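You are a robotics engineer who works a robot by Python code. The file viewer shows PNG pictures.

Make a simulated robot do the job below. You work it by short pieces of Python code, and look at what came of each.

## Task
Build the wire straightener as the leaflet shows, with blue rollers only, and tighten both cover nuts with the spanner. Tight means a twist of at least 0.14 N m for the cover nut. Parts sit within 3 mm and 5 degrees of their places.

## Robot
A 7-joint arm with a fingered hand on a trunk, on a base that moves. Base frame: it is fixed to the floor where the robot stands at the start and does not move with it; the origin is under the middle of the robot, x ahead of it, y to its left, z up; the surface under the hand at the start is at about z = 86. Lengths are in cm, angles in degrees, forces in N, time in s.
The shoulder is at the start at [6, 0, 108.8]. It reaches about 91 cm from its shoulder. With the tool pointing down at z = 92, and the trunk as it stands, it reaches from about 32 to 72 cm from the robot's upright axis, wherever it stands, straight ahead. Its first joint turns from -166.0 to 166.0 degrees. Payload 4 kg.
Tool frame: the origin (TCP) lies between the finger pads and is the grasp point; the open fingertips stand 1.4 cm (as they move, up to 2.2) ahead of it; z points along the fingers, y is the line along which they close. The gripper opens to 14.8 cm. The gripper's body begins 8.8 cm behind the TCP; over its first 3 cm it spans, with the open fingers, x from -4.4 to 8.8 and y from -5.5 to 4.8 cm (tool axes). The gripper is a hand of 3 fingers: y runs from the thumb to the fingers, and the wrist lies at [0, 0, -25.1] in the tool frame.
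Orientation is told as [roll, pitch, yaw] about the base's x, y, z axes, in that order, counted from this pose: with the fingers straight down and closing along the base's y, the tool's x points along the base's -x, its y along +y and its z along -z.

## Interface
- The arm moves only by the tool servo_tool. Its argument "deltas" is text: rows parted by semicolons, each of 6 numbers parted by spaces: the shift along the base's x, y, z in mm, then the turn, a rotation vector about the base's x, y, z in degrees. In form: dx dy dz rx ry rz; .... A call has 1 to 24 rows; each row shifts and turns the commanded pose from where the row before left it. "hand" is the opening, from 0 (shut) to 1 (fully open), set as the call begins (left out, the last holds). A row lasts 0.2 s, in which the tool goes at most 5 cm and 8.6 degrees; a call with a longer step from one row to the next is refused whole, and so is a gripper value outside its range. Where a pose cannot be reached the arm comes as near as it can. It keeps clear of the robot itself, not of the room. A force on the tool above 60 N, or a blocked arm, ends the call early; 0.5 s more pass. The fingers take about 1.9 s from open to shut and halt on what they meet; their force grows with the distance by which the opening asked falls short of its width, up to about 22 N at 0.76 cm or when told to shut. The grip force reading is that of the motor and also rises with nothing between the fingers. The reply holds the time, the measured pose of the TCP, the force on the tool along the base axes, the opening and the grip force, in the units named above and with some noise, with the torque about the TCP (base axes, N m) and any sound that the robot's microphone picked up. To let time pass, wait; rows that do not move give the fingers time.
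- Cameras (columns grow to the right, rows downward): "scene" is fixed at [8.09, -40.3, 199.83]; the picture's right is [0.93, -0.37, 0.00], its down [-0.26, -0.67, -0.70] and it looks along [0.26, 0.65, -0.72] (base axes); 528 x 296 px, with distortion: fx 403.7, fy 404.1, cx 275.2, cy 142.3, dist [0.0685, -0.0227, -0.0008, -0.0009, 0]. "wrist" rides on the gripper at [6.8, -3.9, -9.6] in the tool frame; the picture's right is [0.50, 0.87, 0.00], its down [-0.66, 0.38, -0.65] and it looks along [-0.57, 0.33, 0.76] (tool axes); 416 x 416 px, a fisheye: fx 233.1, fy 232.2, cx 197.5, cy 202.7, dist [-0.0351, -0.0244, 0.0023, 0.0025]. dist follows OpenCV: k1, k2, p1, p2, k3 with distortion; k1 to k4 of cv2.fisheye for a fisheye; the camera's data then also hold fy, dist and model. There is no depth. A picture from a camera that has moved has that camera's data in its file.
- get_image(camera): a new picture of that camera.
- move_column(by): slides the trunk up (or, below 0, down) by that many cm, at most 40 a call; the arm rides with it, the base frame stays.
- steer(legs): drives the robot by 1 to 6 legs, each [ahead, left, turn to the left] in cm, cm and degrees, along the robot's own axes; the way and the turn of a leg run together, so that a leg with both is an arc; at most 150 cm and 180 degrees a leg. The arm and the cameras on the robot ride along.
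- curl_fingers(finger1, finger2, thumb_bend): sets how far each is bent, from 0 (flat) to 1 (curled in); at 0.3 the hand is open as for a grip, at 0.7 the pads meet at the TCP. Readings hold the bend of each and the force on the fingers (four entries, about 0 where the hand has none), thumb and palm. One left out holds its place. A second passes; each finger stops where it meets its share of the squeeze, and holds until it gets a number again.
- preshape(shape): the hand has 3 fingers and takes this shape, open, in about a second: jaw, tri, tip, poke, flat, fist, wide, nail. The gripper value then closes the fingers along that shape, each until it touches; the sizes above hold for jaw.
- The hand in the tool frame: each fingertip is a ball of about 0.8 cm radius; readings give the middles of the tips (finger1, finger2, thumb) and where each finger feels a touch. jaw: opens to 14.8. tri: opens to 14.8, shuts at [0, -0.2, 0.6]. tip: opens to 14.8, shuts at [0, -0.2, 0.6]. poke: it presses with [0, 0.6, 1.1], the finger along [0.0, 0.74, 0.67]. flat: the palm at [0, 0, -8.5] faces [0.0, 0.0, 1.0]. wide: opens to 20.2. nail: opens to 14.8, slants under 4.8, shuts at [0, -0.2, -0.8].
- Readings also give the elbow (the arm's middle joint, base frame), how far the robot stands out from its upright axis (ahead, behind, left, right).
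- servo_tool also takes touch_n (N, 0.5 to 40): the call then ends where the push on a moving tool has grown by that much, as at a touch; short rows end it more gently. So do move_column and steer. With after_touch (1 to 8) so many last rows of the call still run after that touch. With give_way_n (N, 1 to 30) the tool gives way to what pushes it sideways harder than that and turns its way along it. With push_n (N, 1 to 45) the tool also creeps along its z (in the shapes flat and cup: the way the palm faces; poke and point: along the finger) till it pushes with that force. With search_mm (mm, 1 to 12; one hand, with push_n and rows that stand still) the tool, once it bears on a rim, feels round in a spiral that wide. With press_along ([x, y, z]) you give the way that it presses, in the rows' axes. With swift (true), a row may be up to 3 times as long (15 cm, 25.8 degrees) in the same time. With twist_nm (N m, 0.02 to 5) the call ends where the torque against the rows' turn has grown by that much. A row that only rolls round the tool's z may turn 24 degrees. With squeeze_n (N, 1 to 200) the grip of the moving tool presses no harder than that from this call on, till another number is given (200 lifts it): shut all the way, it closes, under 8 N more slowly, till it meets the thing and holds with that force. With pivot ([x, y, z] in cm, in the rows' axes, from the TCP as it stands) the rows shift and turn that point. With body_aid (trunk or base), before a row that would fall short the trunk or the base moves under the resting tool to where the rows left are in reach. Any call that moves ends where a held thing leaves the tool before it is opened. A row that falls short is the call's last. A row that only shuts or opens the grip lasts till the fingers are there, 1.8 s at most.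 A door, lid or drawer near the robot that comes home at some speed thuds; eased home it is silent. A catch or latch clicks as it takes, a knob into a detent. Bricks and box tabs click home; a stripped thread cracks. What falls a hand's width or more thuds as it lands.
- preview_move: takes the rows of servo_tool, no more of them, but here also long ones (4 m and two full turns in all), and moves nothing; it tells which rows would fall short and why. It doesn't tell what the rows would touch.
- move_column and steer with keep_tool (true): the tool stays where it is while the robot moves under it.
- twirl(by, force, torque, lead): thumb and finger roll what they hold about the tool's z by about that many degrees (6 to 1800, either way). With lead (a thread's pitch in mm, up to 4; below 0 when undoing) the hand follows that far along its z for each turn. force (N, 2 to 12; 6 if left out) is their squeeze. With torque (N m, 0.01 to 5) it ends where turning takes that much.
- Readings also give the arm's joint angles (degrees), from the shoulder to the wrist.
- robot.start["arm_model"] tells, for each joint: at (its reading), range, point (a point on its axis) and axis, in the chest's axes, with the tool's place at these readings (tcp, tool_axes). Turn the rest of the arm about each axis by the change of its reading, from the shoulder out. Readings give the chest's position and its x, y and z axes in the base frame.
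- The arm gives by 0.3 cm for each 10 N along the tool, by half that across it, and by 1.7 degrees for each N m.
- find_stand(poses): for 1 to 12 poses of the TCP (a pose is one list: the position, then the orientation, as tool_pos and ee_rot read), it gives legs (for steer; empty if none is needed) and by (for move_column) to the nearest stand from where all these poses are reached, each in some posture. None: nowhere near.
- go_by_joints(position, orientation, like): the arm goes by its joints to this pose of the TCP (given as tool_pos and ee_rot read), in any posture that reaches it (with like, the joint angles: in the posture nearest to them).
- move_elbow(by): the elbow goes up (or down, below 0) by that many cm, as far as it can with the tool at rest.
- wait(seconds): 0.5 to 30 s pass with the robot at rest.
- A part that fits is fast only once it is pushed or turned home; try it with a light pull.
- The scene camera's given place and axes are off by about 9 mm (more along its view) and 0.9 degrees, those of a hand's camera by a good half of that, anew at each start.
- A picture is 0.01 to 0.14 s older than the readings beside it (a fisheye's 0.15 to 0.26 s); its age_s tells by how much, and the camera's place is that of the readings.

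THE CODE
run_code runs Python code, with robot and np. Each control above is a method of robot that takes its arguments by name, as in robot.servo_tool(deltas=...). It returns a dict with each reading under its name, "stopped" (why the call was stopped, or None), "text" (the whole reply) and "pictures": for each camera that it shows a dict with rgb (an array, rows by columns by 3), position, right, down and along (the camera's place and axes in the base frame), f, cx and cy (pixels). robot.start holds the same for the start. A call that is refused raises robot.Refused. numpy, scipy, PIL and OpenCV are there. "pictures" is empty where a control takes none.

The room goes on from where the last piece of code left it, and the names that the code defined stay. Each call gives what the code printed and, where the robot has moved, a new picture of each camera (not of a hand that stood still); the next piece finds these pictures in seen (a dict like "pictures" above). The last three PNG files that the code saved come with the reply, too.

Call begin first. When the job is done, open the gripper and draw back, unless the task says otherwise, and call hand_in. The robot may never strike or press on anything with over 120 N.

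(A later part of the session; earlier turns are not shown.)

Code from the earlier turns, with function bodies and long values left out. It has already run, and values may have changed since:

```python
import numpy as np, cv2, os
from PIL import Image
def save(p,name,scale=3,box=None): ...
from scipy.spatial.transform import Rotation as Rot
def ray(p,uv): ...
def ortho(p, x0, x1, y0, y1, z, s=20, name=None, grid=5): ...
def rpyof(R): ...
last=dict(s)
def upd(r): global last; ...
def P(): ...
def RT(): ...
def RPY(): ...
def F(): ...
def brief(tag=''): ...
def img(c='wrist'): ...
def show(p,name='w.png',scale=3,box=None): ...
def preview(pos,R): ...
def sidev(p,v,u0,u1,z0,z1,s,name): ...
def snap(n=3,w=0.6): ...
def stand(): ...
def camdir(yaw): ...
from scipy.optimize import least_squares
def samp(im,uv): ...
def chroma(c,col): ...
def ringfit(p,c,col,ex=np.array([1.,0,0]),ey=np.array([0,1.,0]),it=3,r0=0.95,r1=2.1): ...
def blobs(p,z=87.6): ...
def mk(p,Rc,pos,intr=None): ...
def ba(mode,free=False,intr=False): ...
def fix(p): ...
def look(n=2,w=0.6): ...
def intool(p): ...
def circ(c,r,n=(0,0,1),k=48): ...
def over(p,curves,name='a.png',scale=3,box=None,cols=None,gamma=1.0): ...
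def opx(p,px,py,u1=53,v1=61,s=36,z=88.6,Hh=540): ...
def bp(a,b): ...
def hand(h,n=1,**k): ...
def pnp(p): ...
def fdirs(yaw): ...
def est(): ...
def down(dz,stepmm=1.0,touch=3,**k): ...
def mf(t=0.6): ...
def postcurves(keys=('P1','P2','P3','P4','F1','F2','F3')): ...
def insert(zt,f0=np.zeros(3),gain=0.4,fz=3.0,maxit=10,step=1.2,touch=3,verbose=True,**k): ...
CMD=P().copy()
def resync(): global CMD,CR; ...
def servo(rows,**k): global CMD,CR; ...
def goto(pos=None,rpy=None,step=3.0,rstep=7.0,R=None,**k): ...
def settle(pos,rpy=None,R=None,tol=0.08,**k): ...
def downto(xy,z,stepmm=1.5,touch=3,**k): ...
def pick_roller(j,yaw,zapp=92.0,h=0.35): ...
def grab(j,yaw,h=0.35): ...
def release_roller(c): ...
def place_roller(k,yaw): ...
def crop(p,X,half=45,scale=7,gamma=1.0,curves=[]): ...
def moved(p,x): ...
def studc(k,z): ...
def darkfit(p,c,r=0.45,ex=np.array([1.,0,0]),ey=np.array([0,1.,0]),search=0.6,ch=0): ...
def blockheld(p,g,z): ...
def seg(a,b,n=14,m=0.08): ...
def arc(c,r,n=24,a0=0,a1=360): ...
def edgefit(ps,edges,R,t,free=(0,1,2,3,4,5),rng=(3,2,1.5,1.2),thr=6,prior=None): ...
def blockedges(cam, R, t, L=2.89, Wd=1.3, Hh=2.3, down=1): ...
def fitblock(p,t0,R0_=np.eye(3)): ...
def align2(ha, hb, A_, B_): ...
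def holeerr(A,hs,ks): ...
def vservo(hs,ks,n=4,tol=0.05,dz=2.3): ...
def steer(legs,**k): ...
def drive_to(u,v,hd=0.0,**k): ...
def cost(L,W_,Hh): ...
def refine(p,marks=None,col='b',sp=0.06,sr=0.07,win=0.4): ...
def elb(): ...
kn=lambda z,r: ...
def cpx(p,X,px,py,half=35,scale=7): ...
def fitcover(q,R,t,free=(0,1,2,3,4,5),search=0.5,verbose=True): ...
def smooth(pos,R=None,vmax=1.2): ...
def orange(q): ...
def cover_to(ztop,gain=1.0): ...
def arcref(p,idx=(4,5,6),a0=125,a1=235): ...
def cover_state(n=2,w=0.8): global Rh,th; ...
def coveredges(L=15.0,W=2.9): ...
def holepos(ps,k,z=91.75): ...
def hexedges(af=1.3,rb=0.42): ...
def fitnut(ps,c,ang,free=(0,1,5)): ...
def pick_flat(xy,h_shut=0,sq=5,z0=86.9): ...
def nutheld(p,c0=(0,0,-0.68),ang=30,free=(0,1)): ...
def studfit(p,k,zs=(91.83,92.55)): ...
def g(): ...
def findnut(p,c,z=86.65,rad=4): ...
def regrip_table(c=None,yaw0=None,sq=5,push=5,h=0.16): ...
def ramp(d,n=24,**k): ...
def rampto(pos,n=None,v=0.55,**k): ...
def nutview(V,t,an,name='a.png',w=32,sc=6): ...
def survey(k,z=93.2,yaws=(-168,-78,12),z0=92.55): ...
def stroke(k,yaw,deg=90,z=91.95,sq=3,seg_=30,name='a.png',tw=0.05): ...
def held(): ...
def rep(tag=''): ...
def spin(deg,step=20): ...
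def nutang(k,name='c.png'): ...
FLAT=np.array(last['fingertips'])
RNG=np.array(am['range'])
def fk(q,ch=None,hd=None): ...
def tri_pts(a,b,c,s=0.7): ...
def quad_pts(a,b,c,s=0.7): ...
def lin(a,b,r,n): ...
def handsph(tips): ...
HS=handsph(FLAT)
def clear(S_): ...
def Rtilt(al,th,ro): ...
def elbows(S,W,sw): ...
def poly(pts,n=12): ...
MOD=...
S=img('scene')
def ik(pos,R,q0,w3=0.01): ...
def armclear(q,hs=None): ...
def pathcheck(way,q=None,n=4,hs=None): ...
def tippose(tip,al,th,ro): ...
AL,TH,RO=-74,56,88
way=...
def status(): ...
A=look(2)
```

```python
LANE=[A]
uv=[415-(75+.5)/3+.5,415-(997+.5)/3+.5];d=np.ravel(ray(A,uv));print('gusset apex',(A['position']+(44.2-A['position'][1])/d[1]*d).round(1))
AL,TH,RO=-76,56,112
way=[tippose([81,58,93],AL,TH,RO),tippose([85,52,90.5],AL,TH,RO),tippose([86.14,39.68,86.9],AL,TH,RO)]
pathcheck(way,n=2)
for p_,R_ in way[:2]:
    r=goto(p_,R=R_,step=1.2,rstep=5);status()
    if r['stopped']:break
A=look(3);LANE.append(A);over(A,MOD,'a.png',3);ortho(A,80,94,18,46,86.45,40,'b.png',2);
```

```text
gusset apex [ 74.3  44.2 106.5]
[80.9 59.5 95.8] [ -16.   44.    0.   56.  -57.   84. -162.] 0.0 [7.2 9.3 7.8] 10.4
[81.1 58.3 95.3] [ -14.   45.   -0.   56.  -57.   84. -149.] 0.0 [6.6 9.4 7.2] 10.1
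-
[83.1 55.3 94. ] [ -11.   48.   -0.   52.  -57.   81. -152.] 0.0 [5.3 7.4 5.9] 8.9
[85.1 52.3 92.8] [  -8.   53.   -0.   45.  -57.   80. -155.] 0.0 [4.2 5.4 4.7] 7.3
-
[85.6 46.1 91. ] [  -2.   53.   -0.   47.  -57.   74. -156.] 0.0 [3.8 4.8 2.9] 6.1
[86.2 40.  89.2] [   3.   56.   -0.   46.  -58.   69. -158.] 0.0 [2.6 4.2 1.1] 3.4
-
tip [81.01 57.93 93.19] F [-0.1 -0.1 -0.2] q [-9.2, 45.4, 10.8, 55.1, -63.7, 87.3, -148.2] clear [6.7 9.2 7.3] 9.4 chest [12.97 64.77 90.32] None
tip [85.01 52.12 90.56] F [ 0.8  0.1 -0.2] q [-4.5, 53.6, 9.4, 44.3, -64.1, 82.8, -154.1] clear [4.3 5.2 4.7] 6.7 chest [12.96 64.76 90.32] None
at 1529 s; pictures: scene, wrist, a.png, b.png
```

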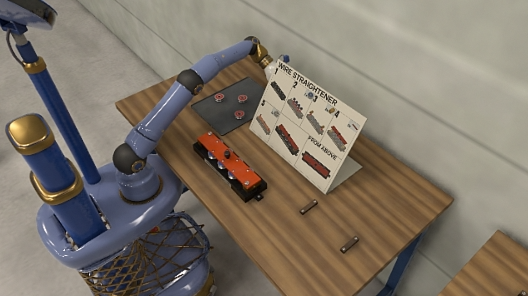

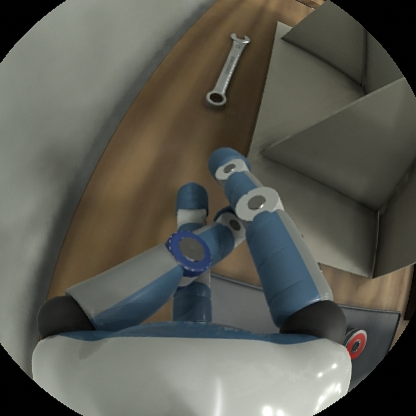

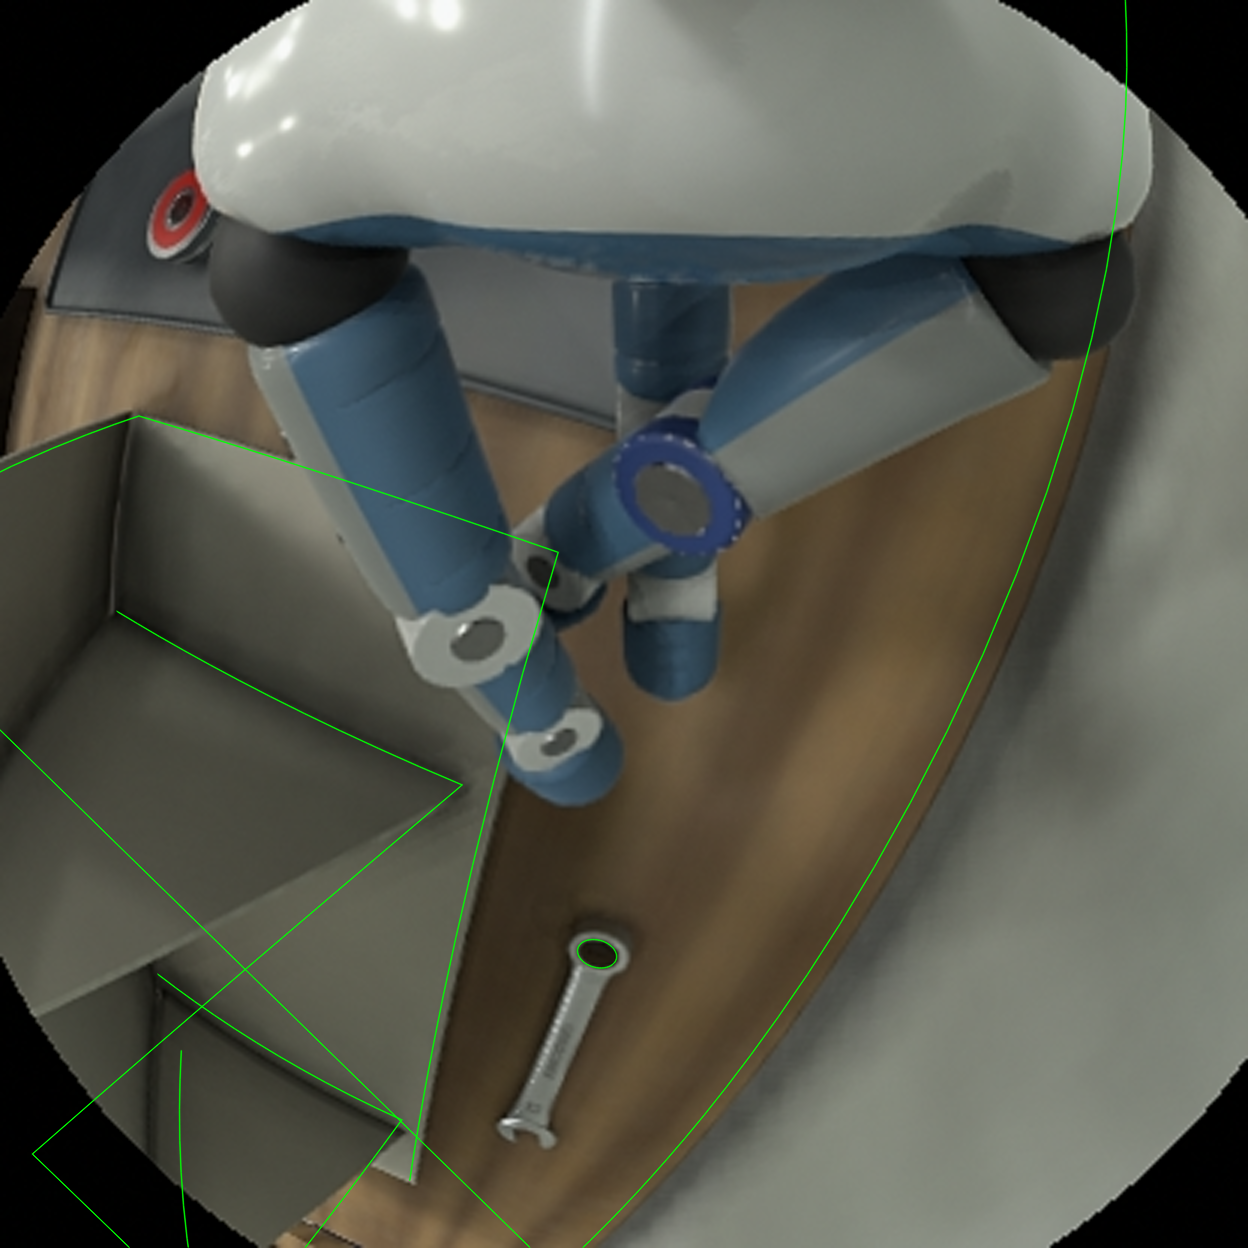

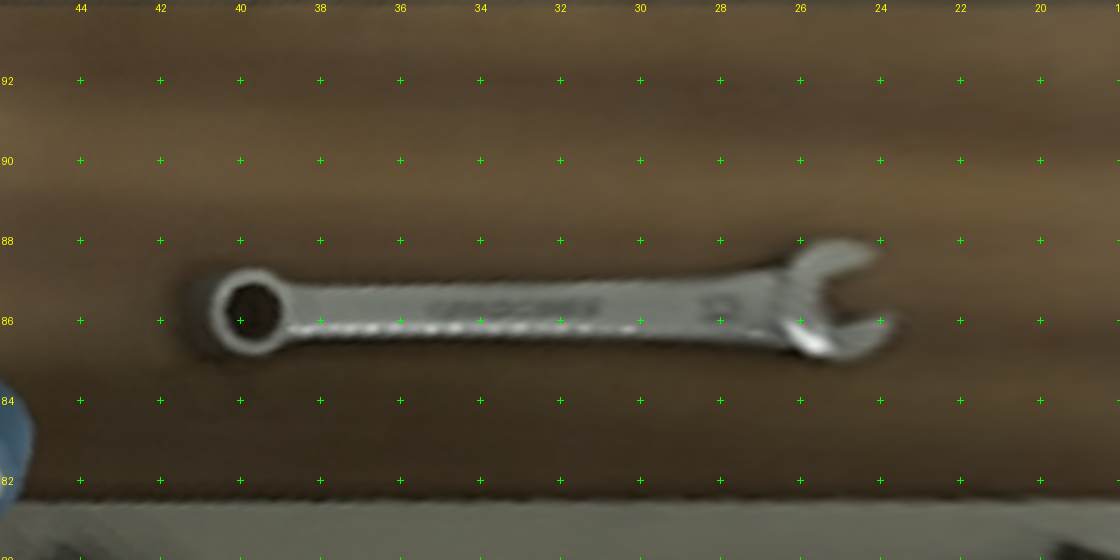

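```python
SP0=dict(ring=np.array([86.22,39.67]),open=np.array([86.6,24.8]))
def tipw(): return P()+RT()@np.array(last['fingertips'][1])
p_,R_=tippose([86.22,44,89.2],AL,TH,RO);r=goto(p_,R=R_,step=0.6,touch_n=4);status()
A=look(2);LANE.append(A)
if not r['stopped']:
    p_,R_=tippose([86.22,39.9,88.4],AL,TH,RO);r=goto(p_,R=R_,step=0.4,touch_n=4);status()
A=look(3);LANE.append(A)
def ringfit(ps,c,free=(0,1,2)):
    R,t,e,n=edgefit(ps,[[arc([0,0,0],0.70,24),arc([0,0,0],1.08,20,-50,230)]]*len(ps),np.eye(3),c,free=free,rng=(2.5,2,1.2,1.0),thr=12);return t,e,n
t,e,n=ringfit(LANE[1:],[86.22,39.67,86.47]);print(t.round(2),e,n)
over(A,[circ(t,0.7),circ(t,1.08)],'a.png',6,(130,110,270,250));ortho(LANE[-2],80,94,18,46,86.45,40,'b.png',2);
```

```text
tip [86.28 43.78 89.4 ] F [-0.2  0.7  0. ] q [2.5, 55.8, 8.3, 42.0, -63.7, 76.2, -158.5] clear [4.5 4.1 3.6] 4.8 chest [12.97 64.76 90.32] None
tip [86.21 40.02 88.44] F [ 0.   0.7 -0.5] q [6.0, 56.1, 7.7, 42.9, -63.5, 72.4, -159.5] clear [3.1 4.2 2.7] 3.3 chest [12.97 64.76 90.32] None
[86.19 39.86 86.67] 0.17562833899396132 68
at 1537 s; pictures: scene, wrist, a.png, b.png
```

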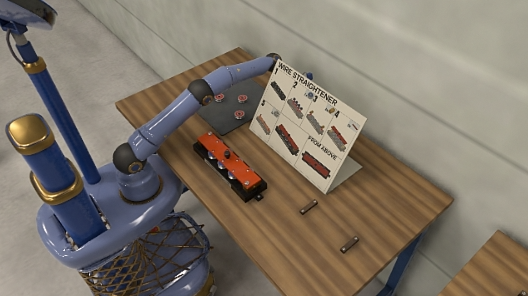

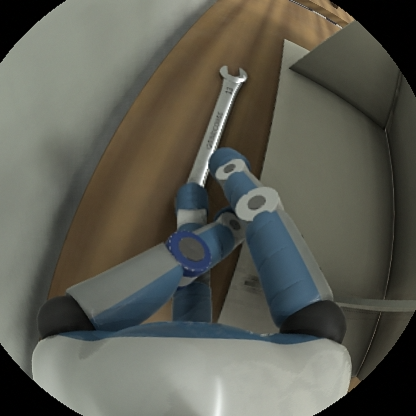

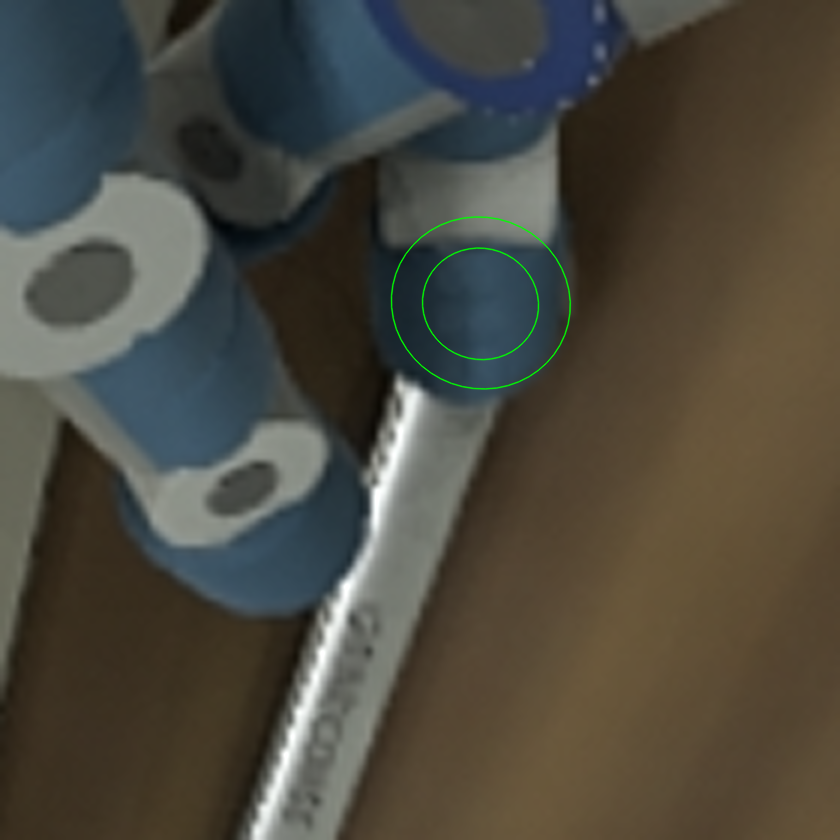

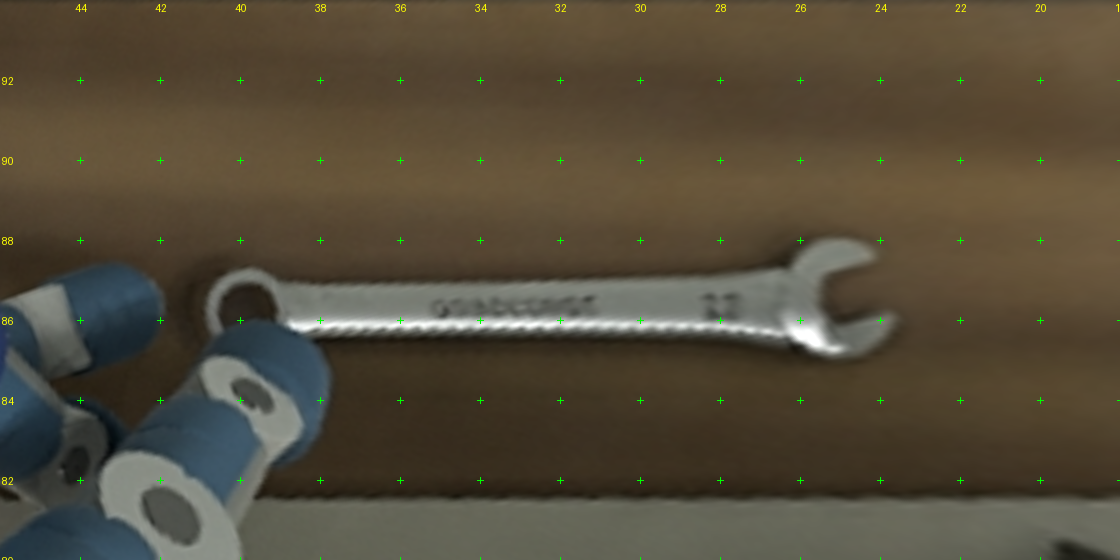

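```python
SP0=dict(ring=np.array([86.22,39.87]),open=np.array([86.6,24.8]))
d=np.array([86.22,39.95,87.9])-tipw();r=ramp(d,4,touch_n=3);status()
r=down(1.2,1.0,2.0);status();g()
r=servo([[0]*6]*3,push_n=2.5,press_along=[0,0,-1]);status();g()
A=look(1);ortho(A,80,94,18,50,86.45,30,'a.png',2)
r=servo([[0,3,0,0,0,0]]*14,push_n=2.5,press_along=[0,0,-1]);status();g()
A=look(1);ortho(A,80,94,18,50,86.45,30,'b.png',2);
```

```text
tip [86.25 39.88 88.09] F [0.3 0.1 0.6] q [6.0, 56.4, 7.6, 43.4, -63.6, 71.9, -158.9] clear [3.  4.1 2.1] 3.3 chest [12.98 64.76 90.32] None
tip [86.23 39.63 87.71] F [-0.2 -0.2  3.1] q [5.9, 56.5, 7.4, 44.2, -63.8, 71.4, -158.0] clear [2.9 4.1 1.5] 3.4 chest [12.95 64.77 90.32] stopped in row 9: the force on the tool changed by as much as was asked; the commanded pose now lies on the row's line, as far along as the tool got
  t 1540.1 z 89.56 gap 0.02 gf 0.1 ff [0.0, 2.8, 0.0] touch z [None, 2.2, None] tips z [1.44, 1.43, -1.09] stopped in row 9: the force on the tool changed by as much as was asked; the commanded pose now lies on the row's line, as far along as the tool got
tip [86.14 39.85 87.55] F [ 1.  -1.   4.6] q [6.1, 56.1, 7.4, 44.8, -63.7, 71.0, -157.6] clear [2.8 4.2 1.6] 3.2 chest [12.95 64.77 90.32] None
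  t 1541.2 z 89.61 gap 0.02 gf 0.0 ff [0.1, 4.1, 0.0] touch z [None, 2.15, None] tips z [1.44, 1.38, -1.09] None
tip [86.09 44.18 87.64] F [-0.3  0.1  3.9] q [2.2, 55.7, 7.3, 45.1, -63.4, 74.3, -155.6] clear [3.5 4.1 1.8] 4.9 chest [12.95 64.77 90.32] None
  t 1545.1 z 90.02 gap 0.02 gf 0.0 ff [0.0, 3.2, 0.0] touch z [None, 1.33, None] tips z [1.44, 1.34, -1.09] None
at 1546 s; pictures: scene, wrist, a.png, b.png
```

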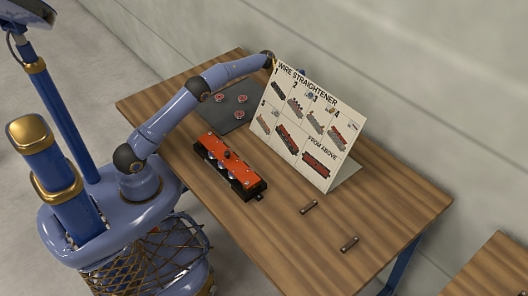

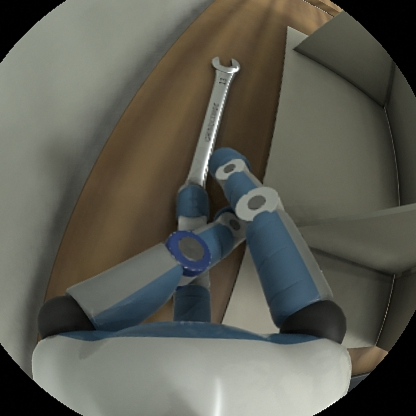

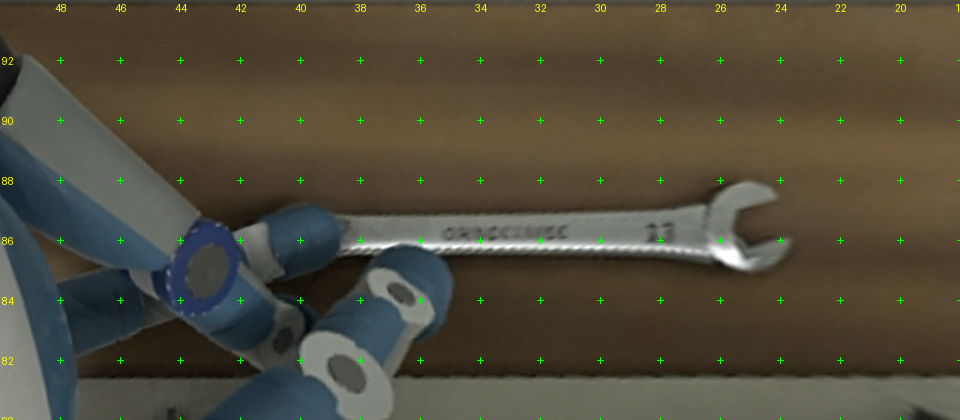

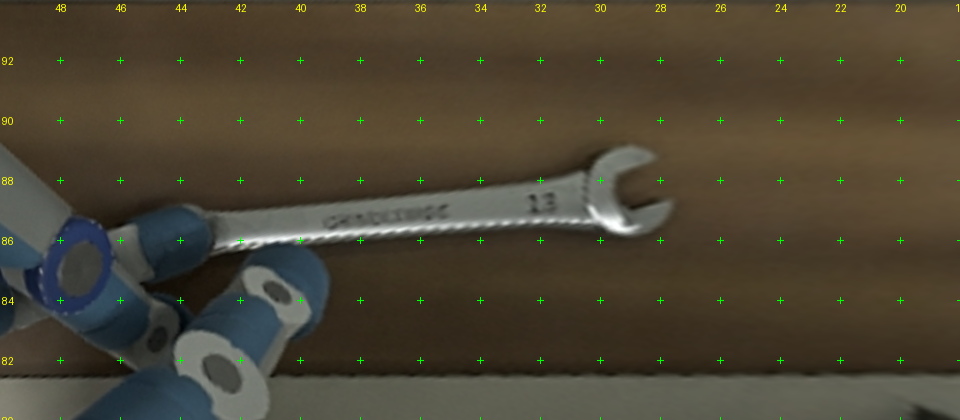

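```python
def drag(to,f=2.5,step=0.35,rot=0):
    d=np.array(to,float)-tipw()[:2];n=int(np.ceil(np.linalg.norm(d)/step))
    while n>0:
        d=np.array(to,float)-tipw()[:2];m=min(n,24)
        r=servo([[d[0]*10/n,d[1]*10/n,0,0,0,0]]*m,push_n=f,press_along=[0,0,-1]);n-=m
        if r['stopped']:break
    status()
drag([86.0,51]);A=look(1);a_=ortho(A,78,95,28,66,86.55,25,None,2)
drag([85.8,58]);A=look(1);b_=ortho(A,78,95,28,66,86.55,25,None,2)
Image.fromarray(np.vstack([a_,b_])).save('a.png')
```

```text
tip [86.23 50.79 87.32] F [-0.1 -0.4  0.6] q [-4.2, 56.9, 7.1, 43.1, -62.8, 79.7, -153.0] clear [2.3 4.1 1.6] 5.9 chest [12.96 64.76 90.32] None
tip [85.69 58.13 86.85] F [ 1.2 -4.   9.5] q [-10.9, 59.2, 6.9, 40.6, -62.2, 85.0, -149.5] clear [0.9 4.7 0.5] 7.0 chest [12.92 64.74 90.33] None
at 1556 s; pictures: scene, wrist, a.png
```

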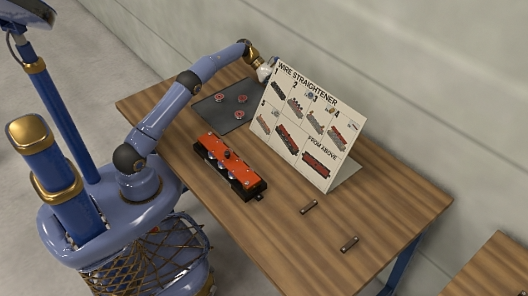

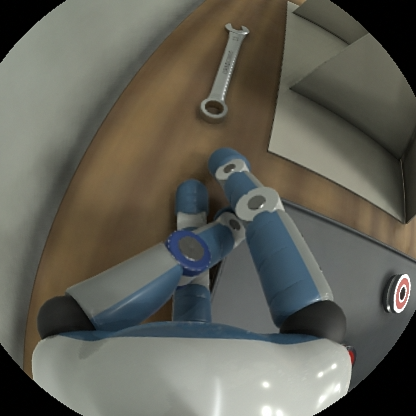

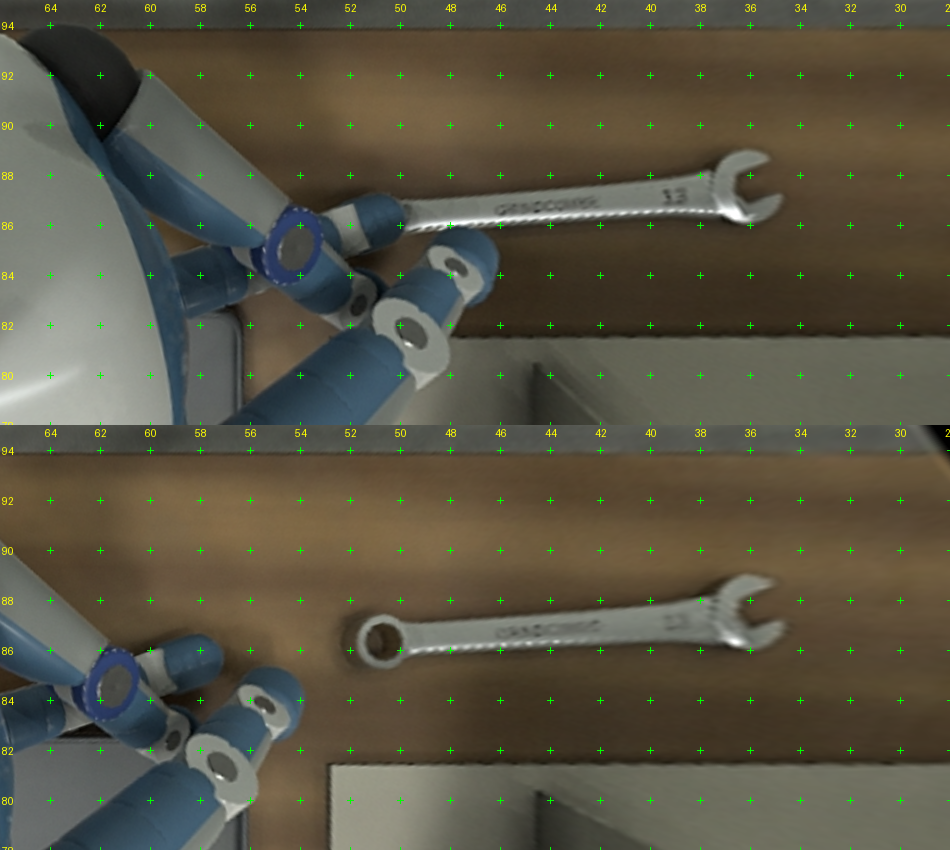

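```python
def findring(A,c,z=86.8,rad=3):
    s_=20;im=ortho(A,c[0]-rad,c[0]+rad,c[1]-rad,c[1]+rad,z,s_,grid=0).astype(float)
    v=im[...,2]-0.6*np.abs(im[...,0]-im[...,2])
    k=np.arange(-1.4,1.401,1/s_);d=np.hypot(*np.meshgrid(k,k));ring=(d>0.78)&(d<1.0);inn=d<0.55;out=(d>1.2)&(d<1.4)
    S=np.minimum(cv2.filter2D(v,-1,ring/ring.sum()-inn/inn.sum()),cv2.filter2D(v,-1,ring/ring.sum()-out/out.sum()));i,j=np.unravel_index(S.argmax(),S.shape)
    return np.array([c[0]+rad-(i+.5)/s_,c[1]+rad-(j+.5)/s_]),S.max()
c,sc_=findring(A,[86.35,50.7]);print(c,sc_)
resync();ramp([0,0,1.8],4);status()
def engage(c,ori=None):
    p_,R_=tippose([c[0],c[1],88.5],*(ori or (AL,TH,RO)));r=goto(p_,R=R_,step=0.8,touch_n=4);upd(robot.wait(seconds=0.5))
    d=np.array([c[0],c[1],88.0])-tipw();r=ramp(d,3,touch_n=3)
    r=down(1.2,1.0,2.5);status()
engage(c+[0,0.1])
def drag2(to,f=4,step=0.3,zmin=87.1,chunk=3.5):
    while True:
        d=np.array(to,float)-tipw()[:2];L=np.linalg.norm(d)
        if L<0.5:break
        d=d*min(1,chunk/L);n=max(2,int(np.ceil(np.linalg.norm(d)/step)))
        fz=mf(0.5)[2]
        if fz<f-1.5: down(0.4,0.7,max(1.0,f-fz-1))
        r=servo([[d[0]*10/n,d[1]*10/n,0,0,0,0]]*n,push_n=f,press_along=[0,0,-1]);print('  tip',tipw().round(2),'F',F().round(1),r['stopped'])
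        if r['stopped'] or tipw()[2]<zmin: return False
    return True
print(drag2([86,61]));status()
A=look(1);ortho(A,78,95,38,76,86.55,25,'a.png',2);
```

```text
[86.325 50.825] 67.82016667497135
tip [85.44 58.59 87.  ] F [-0.6 -0.3  1.7] q [-11.2, 59.1, 6.9, 37.9, -61.9, 86.5, -151.9] clear [2.1 4.6 2.1] 7.2 chest [12.96 64.76 90.32] None
tip [86.52 50.8  87.77] F [-0.4 -0.4  3.2] q [-5.1, 58.0, 5.6, 41.4, -61.9, 80.0, -153.7] clear [2.3 3.9 1.5] 5.8 chest [12.95 64.77 90.32] stopped in row 11: the force on the tool changed by as much as was asked; the commanded pose now lies on the row's line, as far along as the tool got
  tip [86.16 54.7  87.36] F [-0.1 -0.9  1.5] None
  tip [86.16 57.8  87.6 ] F [ 0.1 -0.4  0.8] None
  tip [85.95 61.31 87.7 ] F [ 1.3 -3.1  5.3] None
True
tip [85.95 61.31 87.7 ] F [ 1.3 -3.1  5.3] q [-14.8, 63.9, 5.3, 29.5, -61.0, 90.5, -154.0] clear [1.8 4.5 1.7] 7.5 chest [12.94 64.76 90.32] None
at 1577 s; pictures: scene, wrist, a.png
```

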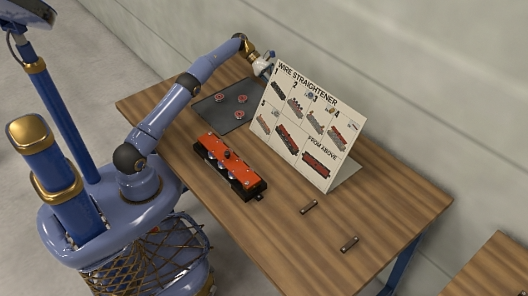

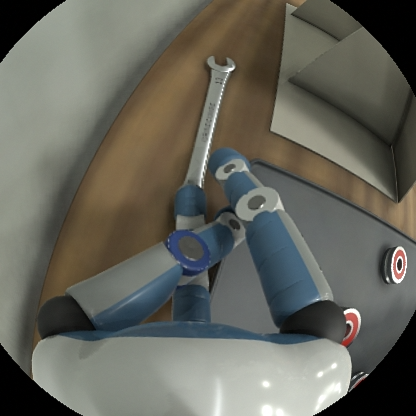

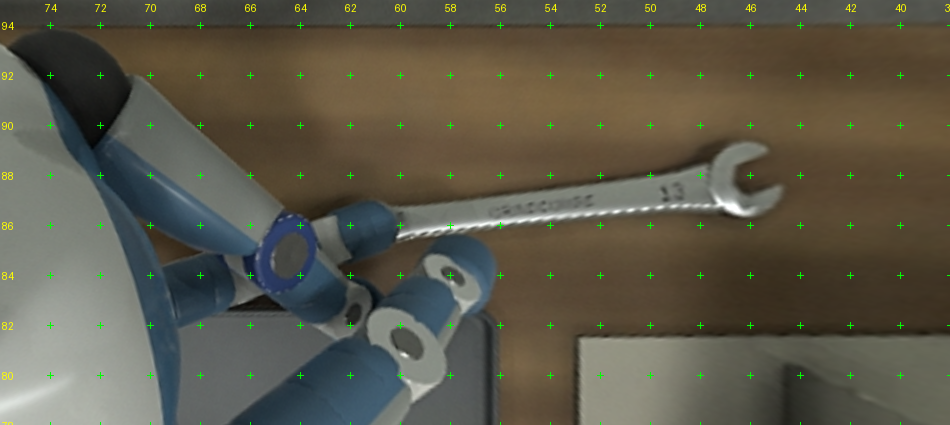

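```python
resync();ramp([-0.5,-0.5,3.5],5);status()
p_,R_=tippose([78,62,97],AL,45,RO);goto(p_,R=R_,step=2,rstep=5);status()
A=look(2);c,sc_=findring(A,[86,61]);print(c,sc_)
goto([68,70,100],[0,0,80],step=2,rstep=6);status()
spin(-250,15);status();brief()
ORI2=(8,36,112)
way=[tippose([80,64,94],*ORI2),tippose([c[0],c[1],87.5],*ORI2),tippose([87,94,87.5],*ORI2),tippose([62,94,87.5],*ORI2)]
pathcheck(way,n=2)
```

```text
tip [85.31 60.68 90.73] F [0.2 0.5 0.2] q [-14.6, 62.2, 5.1, 26.8, -60.6, 92.4, -158.0] clear [4.6 4.9 5. ] 7.6 chest [12.97 64.77 90.32] None
tip [77.96 62.09 96.81] F [ 1.1  0.3 -0.4] q [-10.8, 40.2, 10.2, 51.1, -51.4, 92.4, -154.4] clear [ 8.7 12.2 11.9] 10.6 chest [12.97 64.77 90.32] None
[85.625 61.325] 86.60656858837011
tip [67.72 71.55 98.21] F [ 0.8 -0.6 -0.3] q [7.8, 26.0, 24.4, 62.1, -10.6, 93.9, -157.3] clear [ 8.6 20.3 15.5] 12.4 chest [12.96 64.78 90.32] None
tip [66.67 68.97 98.41] F [-0.  -0.4  0.3] q [-17.0, 25.3, -16.4, 62.0, 6.9, 93.7, 82.1] clear [13.3 17.4 15.5] 13.4 chest [12.97 64.76 90.32] None
 t 1586.4 P [67.98 69.97 99.93] rpy [   0.     0.  -170.4] F [-0.  -0.4  0.3] T [ 0.02 -0.02 -0.01] gap 0.02 gf 0.0 stop None
[74.2 67.1 98.1] [-1. 20. -0. 74.  4. 68. 92.] 0.0 [ 8.6 14.  12.7] 13.6
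[80.5 64.2 96.2] [ 2. 20. -0. 84. 10. 41. 95.] 0.0 [ 5.1 11.2  9.6] 10.6
-
[83.3 62.9 93. ] [ 4. 26. -0. 81. 12. 38. 93.] 0.0 [4.9 8.4 6.3] 6.7
[86.1 61.5 89.7] [ 5. 32. -0. 77. 13. 37. 90.] 0.0 [2.5 5.6 3.1] 3.1
-
[86.8 77.9 89.7] [-13.  35.   0.  71.  -4.  37. 118.] 0.0 [2.5 4.9 3.1] 11.6
[87.5 94.2 89.7] [-28.  50.  -0.  46. -14.  51. 137.] 0.0 [13.9  4.2  3.1] 11.8
-
[75.  94.2 89.7] [-34.  27.  -0.  85. -25.  37. 153.] 0.0 [13.6 16.7  3.1] 14.8
[62.5 94.2 89.7] [-46.  11.  -2. 109. -35.  35. 172.] 0.01 [13.6 29.2  3.1] 16.1
-
at 1586 s; pictures: scene, wrist
```

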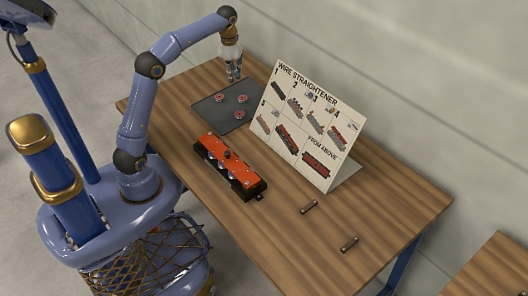

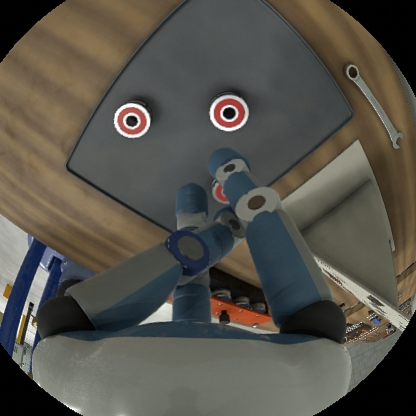

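```python
ORI2=(0,36,130)
p_,R_=tippose([80,65,94],*ORI2);goto(p_,R=R_,step=2,rstep=5);status()
p_,R_=tippose([83,64.5,90.5],*ORI2);goto(p_,R=R_,step=1.2);status()
A=look(2);c,sc_=findring(A,[85.6,61.3]);print(c,sc_);ortho(A,78,95,38,76,86.55,25,'b.png',2);
engage(c,ORI2)
print(drag2([86.6,78],f=3.5,chunk=4.5));status()
A=look(1);ortho(A,78,95,56,94,86.55,25,'a.png',2);
```

```text
tip [79.97 64.9  93.88] F [-0.5 -0.   0.1] q [-19.5, 20.8, -25.3, 85.1, 15.6, 40.6, 119.5] clear [ 6.2 11.1  9.5] 12.2 chest [12.96 64.76 90.32] None
tip [82.95 64.55 90.42] F [ 0.1 -0.4  0.7] q [-16.3, 27.2, -23.3, 81.7, 19.1, 38.1, 116.9] clear [5.4 8.1 6. ] 9.1 chest [12.96 64.77 90.32] None
[85.525 60.975] 25.200155712790878
tip [85.39 60.99 87.43] F [0.2 0.  1.1] q [-9.4, 32.9, -20.2, 78.0, 23.6, 36.5, 110.5] clear [2.1 5.6 2.7] 4.1 chest [12.96 64.76 90.32] stopped in row 12: the force on the tool changed by as much as was asked; the commanded pose now lies on the row's line, as far along as the tool got
  tip [85.37 65.27 87.37] F [-0.6 -1.7  7.6] None
  tip [86.1  69.76 87.37] F [ 0.3 -1.8  3.1] None
  tip [86.14 74.37 87.34] F [-0.  -2.6  5.4] None
  tip [86.88 77.99 87.22] F [-0.6 -1.7  3. ] None
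True
tip [86.88 77.99 87.22] F [-0.6 -1.7  3. ] q [-30.4, 39.8, -28.6, 68.4, 16.2, 40.4, 133.9] clear [2.3 4.1 2.8] 12.7 chest [12.94 64.76 90.32] None
at 1616 s; pictures: scene, wrist, b.png, a.png
```

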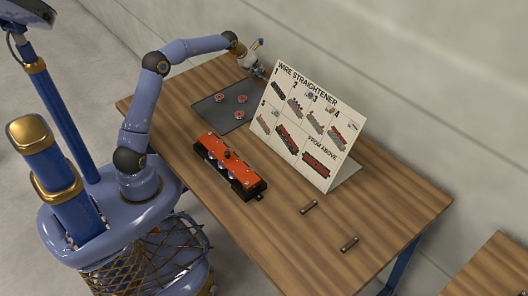

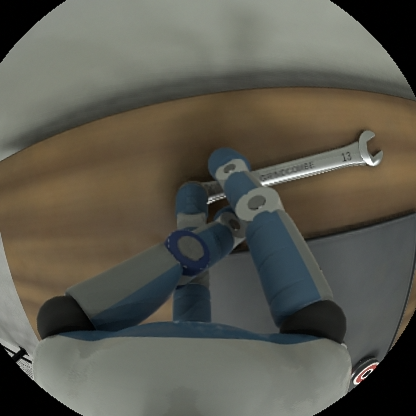

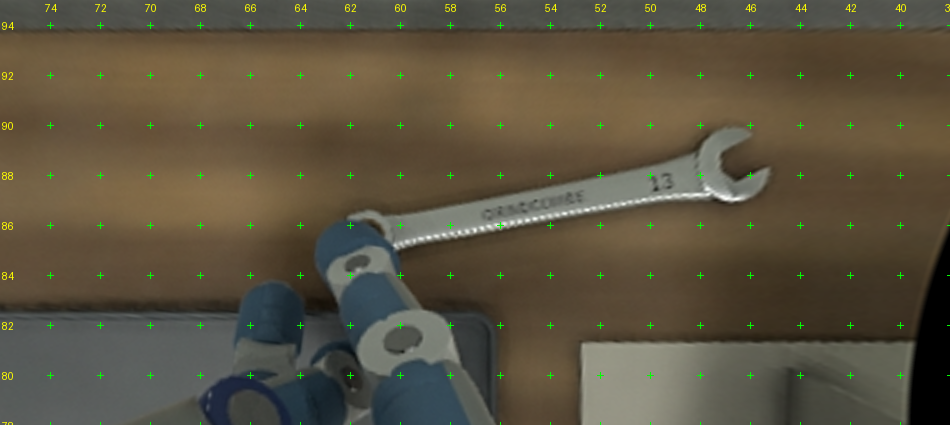

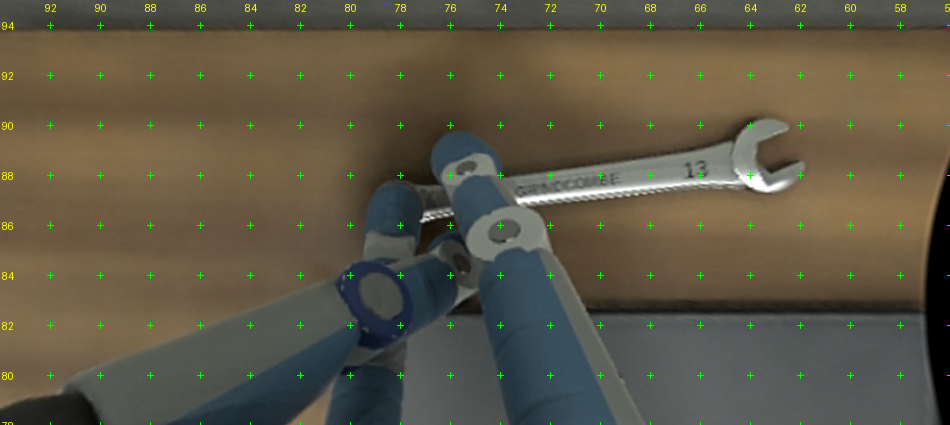

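```python
ok=drag2([86,91],f=3.5,chunk=4.5);status()
A=look(1);a_=ortho(A,70,95,68,102,86.55,20,None,2)
if ok: ok=drag2([76,92],f=3.5,chunk=4);status()
A=look(1);b_=ortho(A,70,95,68,102,86.55,20,None,2)
Image.fromarray(np.hstack([a_,b_])).save('a.png')
```

```text
tip [86.57 82.45 87.3 ] F [ 0.2 -0.7  4.4] None
  tip [86.13 86.92 87.39] F [ 2.2 -1.1  5.1] None
  tip [86.1  91.15 87.31] F [-1.  -1.   3.9] None
tip [86.1  91.15 87.31] F [-1.  -1.   3.9] q [-41.4, 48.9, -33.1, 53.5, 13.3, 48.9, 149.5] clear [10.1  4.7  2.8] 13.6 chest [12.94 64.76 90.32] None
  tip [82.31 91.43 87.28] F [ 0.3 -0.4  4.6] None
  tip [78.57 92.01 87.02] F [0.6 0.4 4.6] None
tip [78.57 92.01 87.02] F [0.6 0.4 4.6] q [-55.4, 36.5, -38.2, 78.0, 8.4, 39.1, 154.0] clear [10.3 12.7  2.6] 15.5 chest [12.95 64.77 90.32] None
at 1637 s; pictures: scene, wrist, a.png
```

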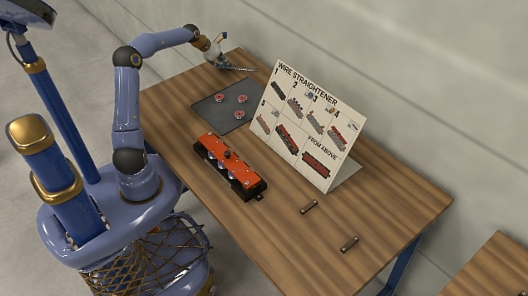

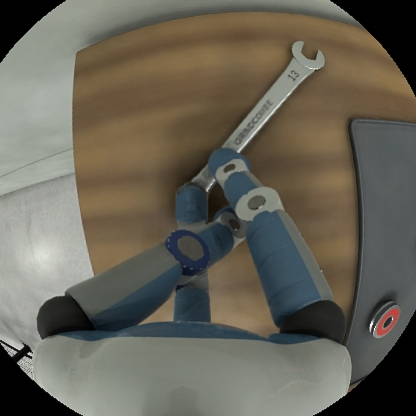

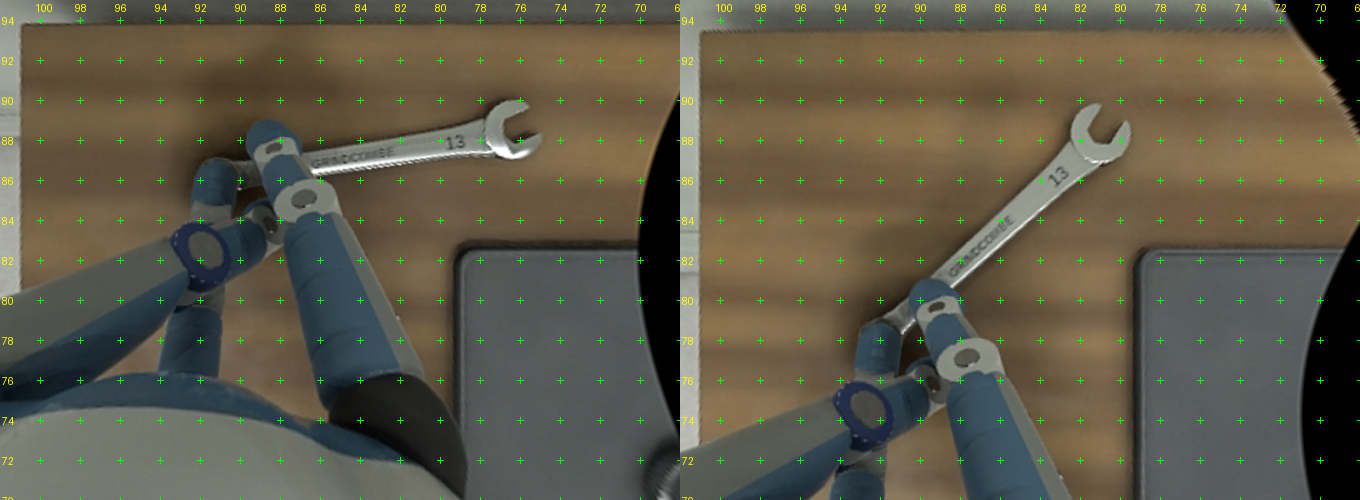

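```python
ok=drag2([65,90.5],f=3.5,chunk=4.5,zmin=86.85);status()
resync();ramp([0,0,4],5);status()
goto([68,88,97],[0,0,-160],step=2,rstep=5);status();brief()
upd(robot.preshape(shape='nail'));resync();hand(0.6,2)
A=look(2);ortho(A,58,86,78,102,86.55,35,'a.png',2);
```

```text
tip [73.73 91.51 87.15] F [0.8 0.1 3.2] None
  tip [69.48 90.83 87.27] F [ 0.4 -0.   3.1] None
  tip [65.07 90.5  87.02] F [ 0.1 -0.3 -0.2] None
tip [65.07 90.5  87.02] F [ 0.1 -0.3 -0.2] q [-85.4, 19.5, -55.2, 107.3, -7.5, 31.3, 171.1] clear [ 9.2 26.2  2.6] 16.7 chest [12.95 64.77 90.31] None
tip [64.88 90.68 91.01] F [ 0.6  0.  -0.3] q [-92.0, 19.3, -64.0, 102.6, -2.5, 37.7, 165.3] clear [11.9 26.1  6.7] 16.7 chest [12.96 64.76 90.34] None
tip [66.89 86.74 95.55] F [-0.2  0.6 -0.9] q [-41.6, 38.0, -33.5, 49.9, 19.9, 96.4, 85.3] clear [13.6 18.5 12.8] 14.1 chest [12.97 64.76 90.34] None
 t 1653.9 P [68.06 88.03 97.04] rpy [   0.2    0.2 -159.7] F [-0.2  0.6 -0.9] T [-0.03  0.02 -0.01] gap 0.02 gf 0.0 stop None
at 1657 s; pictures: scene, wrist, a.png
```

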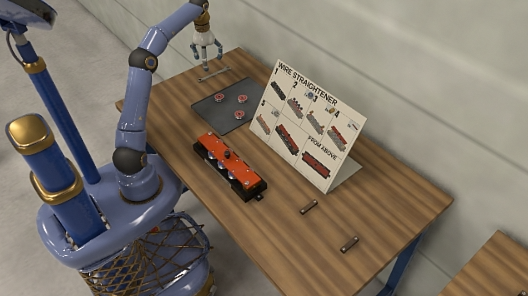

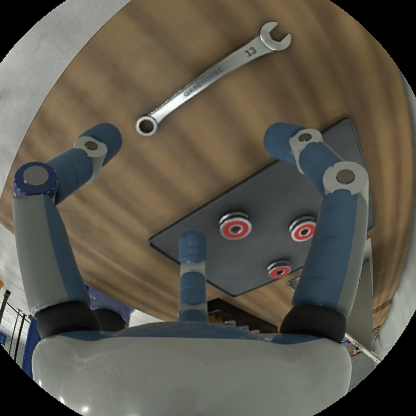

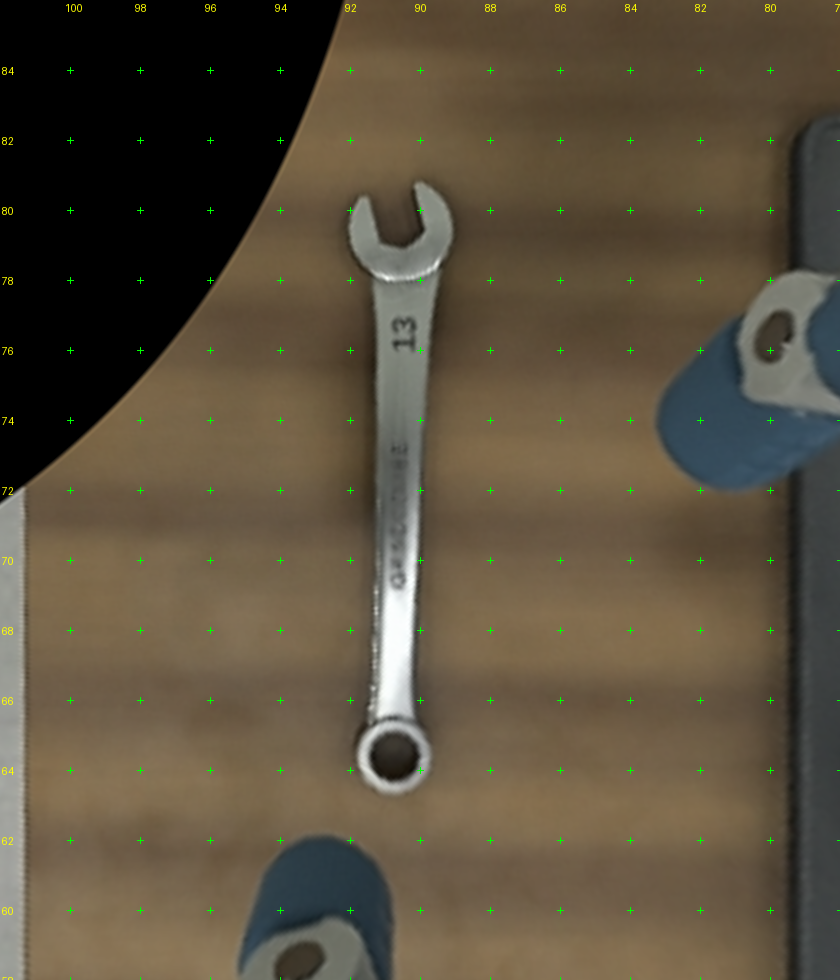

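```python
SV=[]
for pos,y in (([68,89,92],-120),([70,90.6,91.5],-30),([72,90,91.5],60)):
    d=(y-RPY()[2]+180)%360-180
    goto([CMD[0],CMD[1],93],step=2);spin(d,12);goto(pos,[0,0,y],step=1.5,hand=0.7);status();SV.append(look(3))
for i,A in enumerate(SV): show(A,'abc'[i]+'.png',3)
```

```text
tip [68.04 83.18 91.5 ] F [0.  0.1 0.1] q [-41.4, 37.3, -27.4, 58.4, 16.1, 87.8, 47.4] clear [10.1 20.2  7.9] 14.2 chest [13.04 64.72 90.32] None
tip [75.9  90.45 90.66] F [ 0.5 -0.1 -0.3] q [-31.6, 41.3, -8.5, 49.5, 5.3, 89.5, -35.6] clear [11.  18.3  7.2] 13.0 chest [13.03 64.72 90.32] None
tip [72.01 96.   90.82] F [-0.3 -0.2 -0.4] q [-24.5, 46.9, 5.3, 39.3, -3.9, 94.2, -122.9] clear [11.5 16.3  7.2] 11.6 chest [12.91 64.68 90.34] None
at 1669 s; pictures: scene, wrist, a.png, b.png, c.png
```

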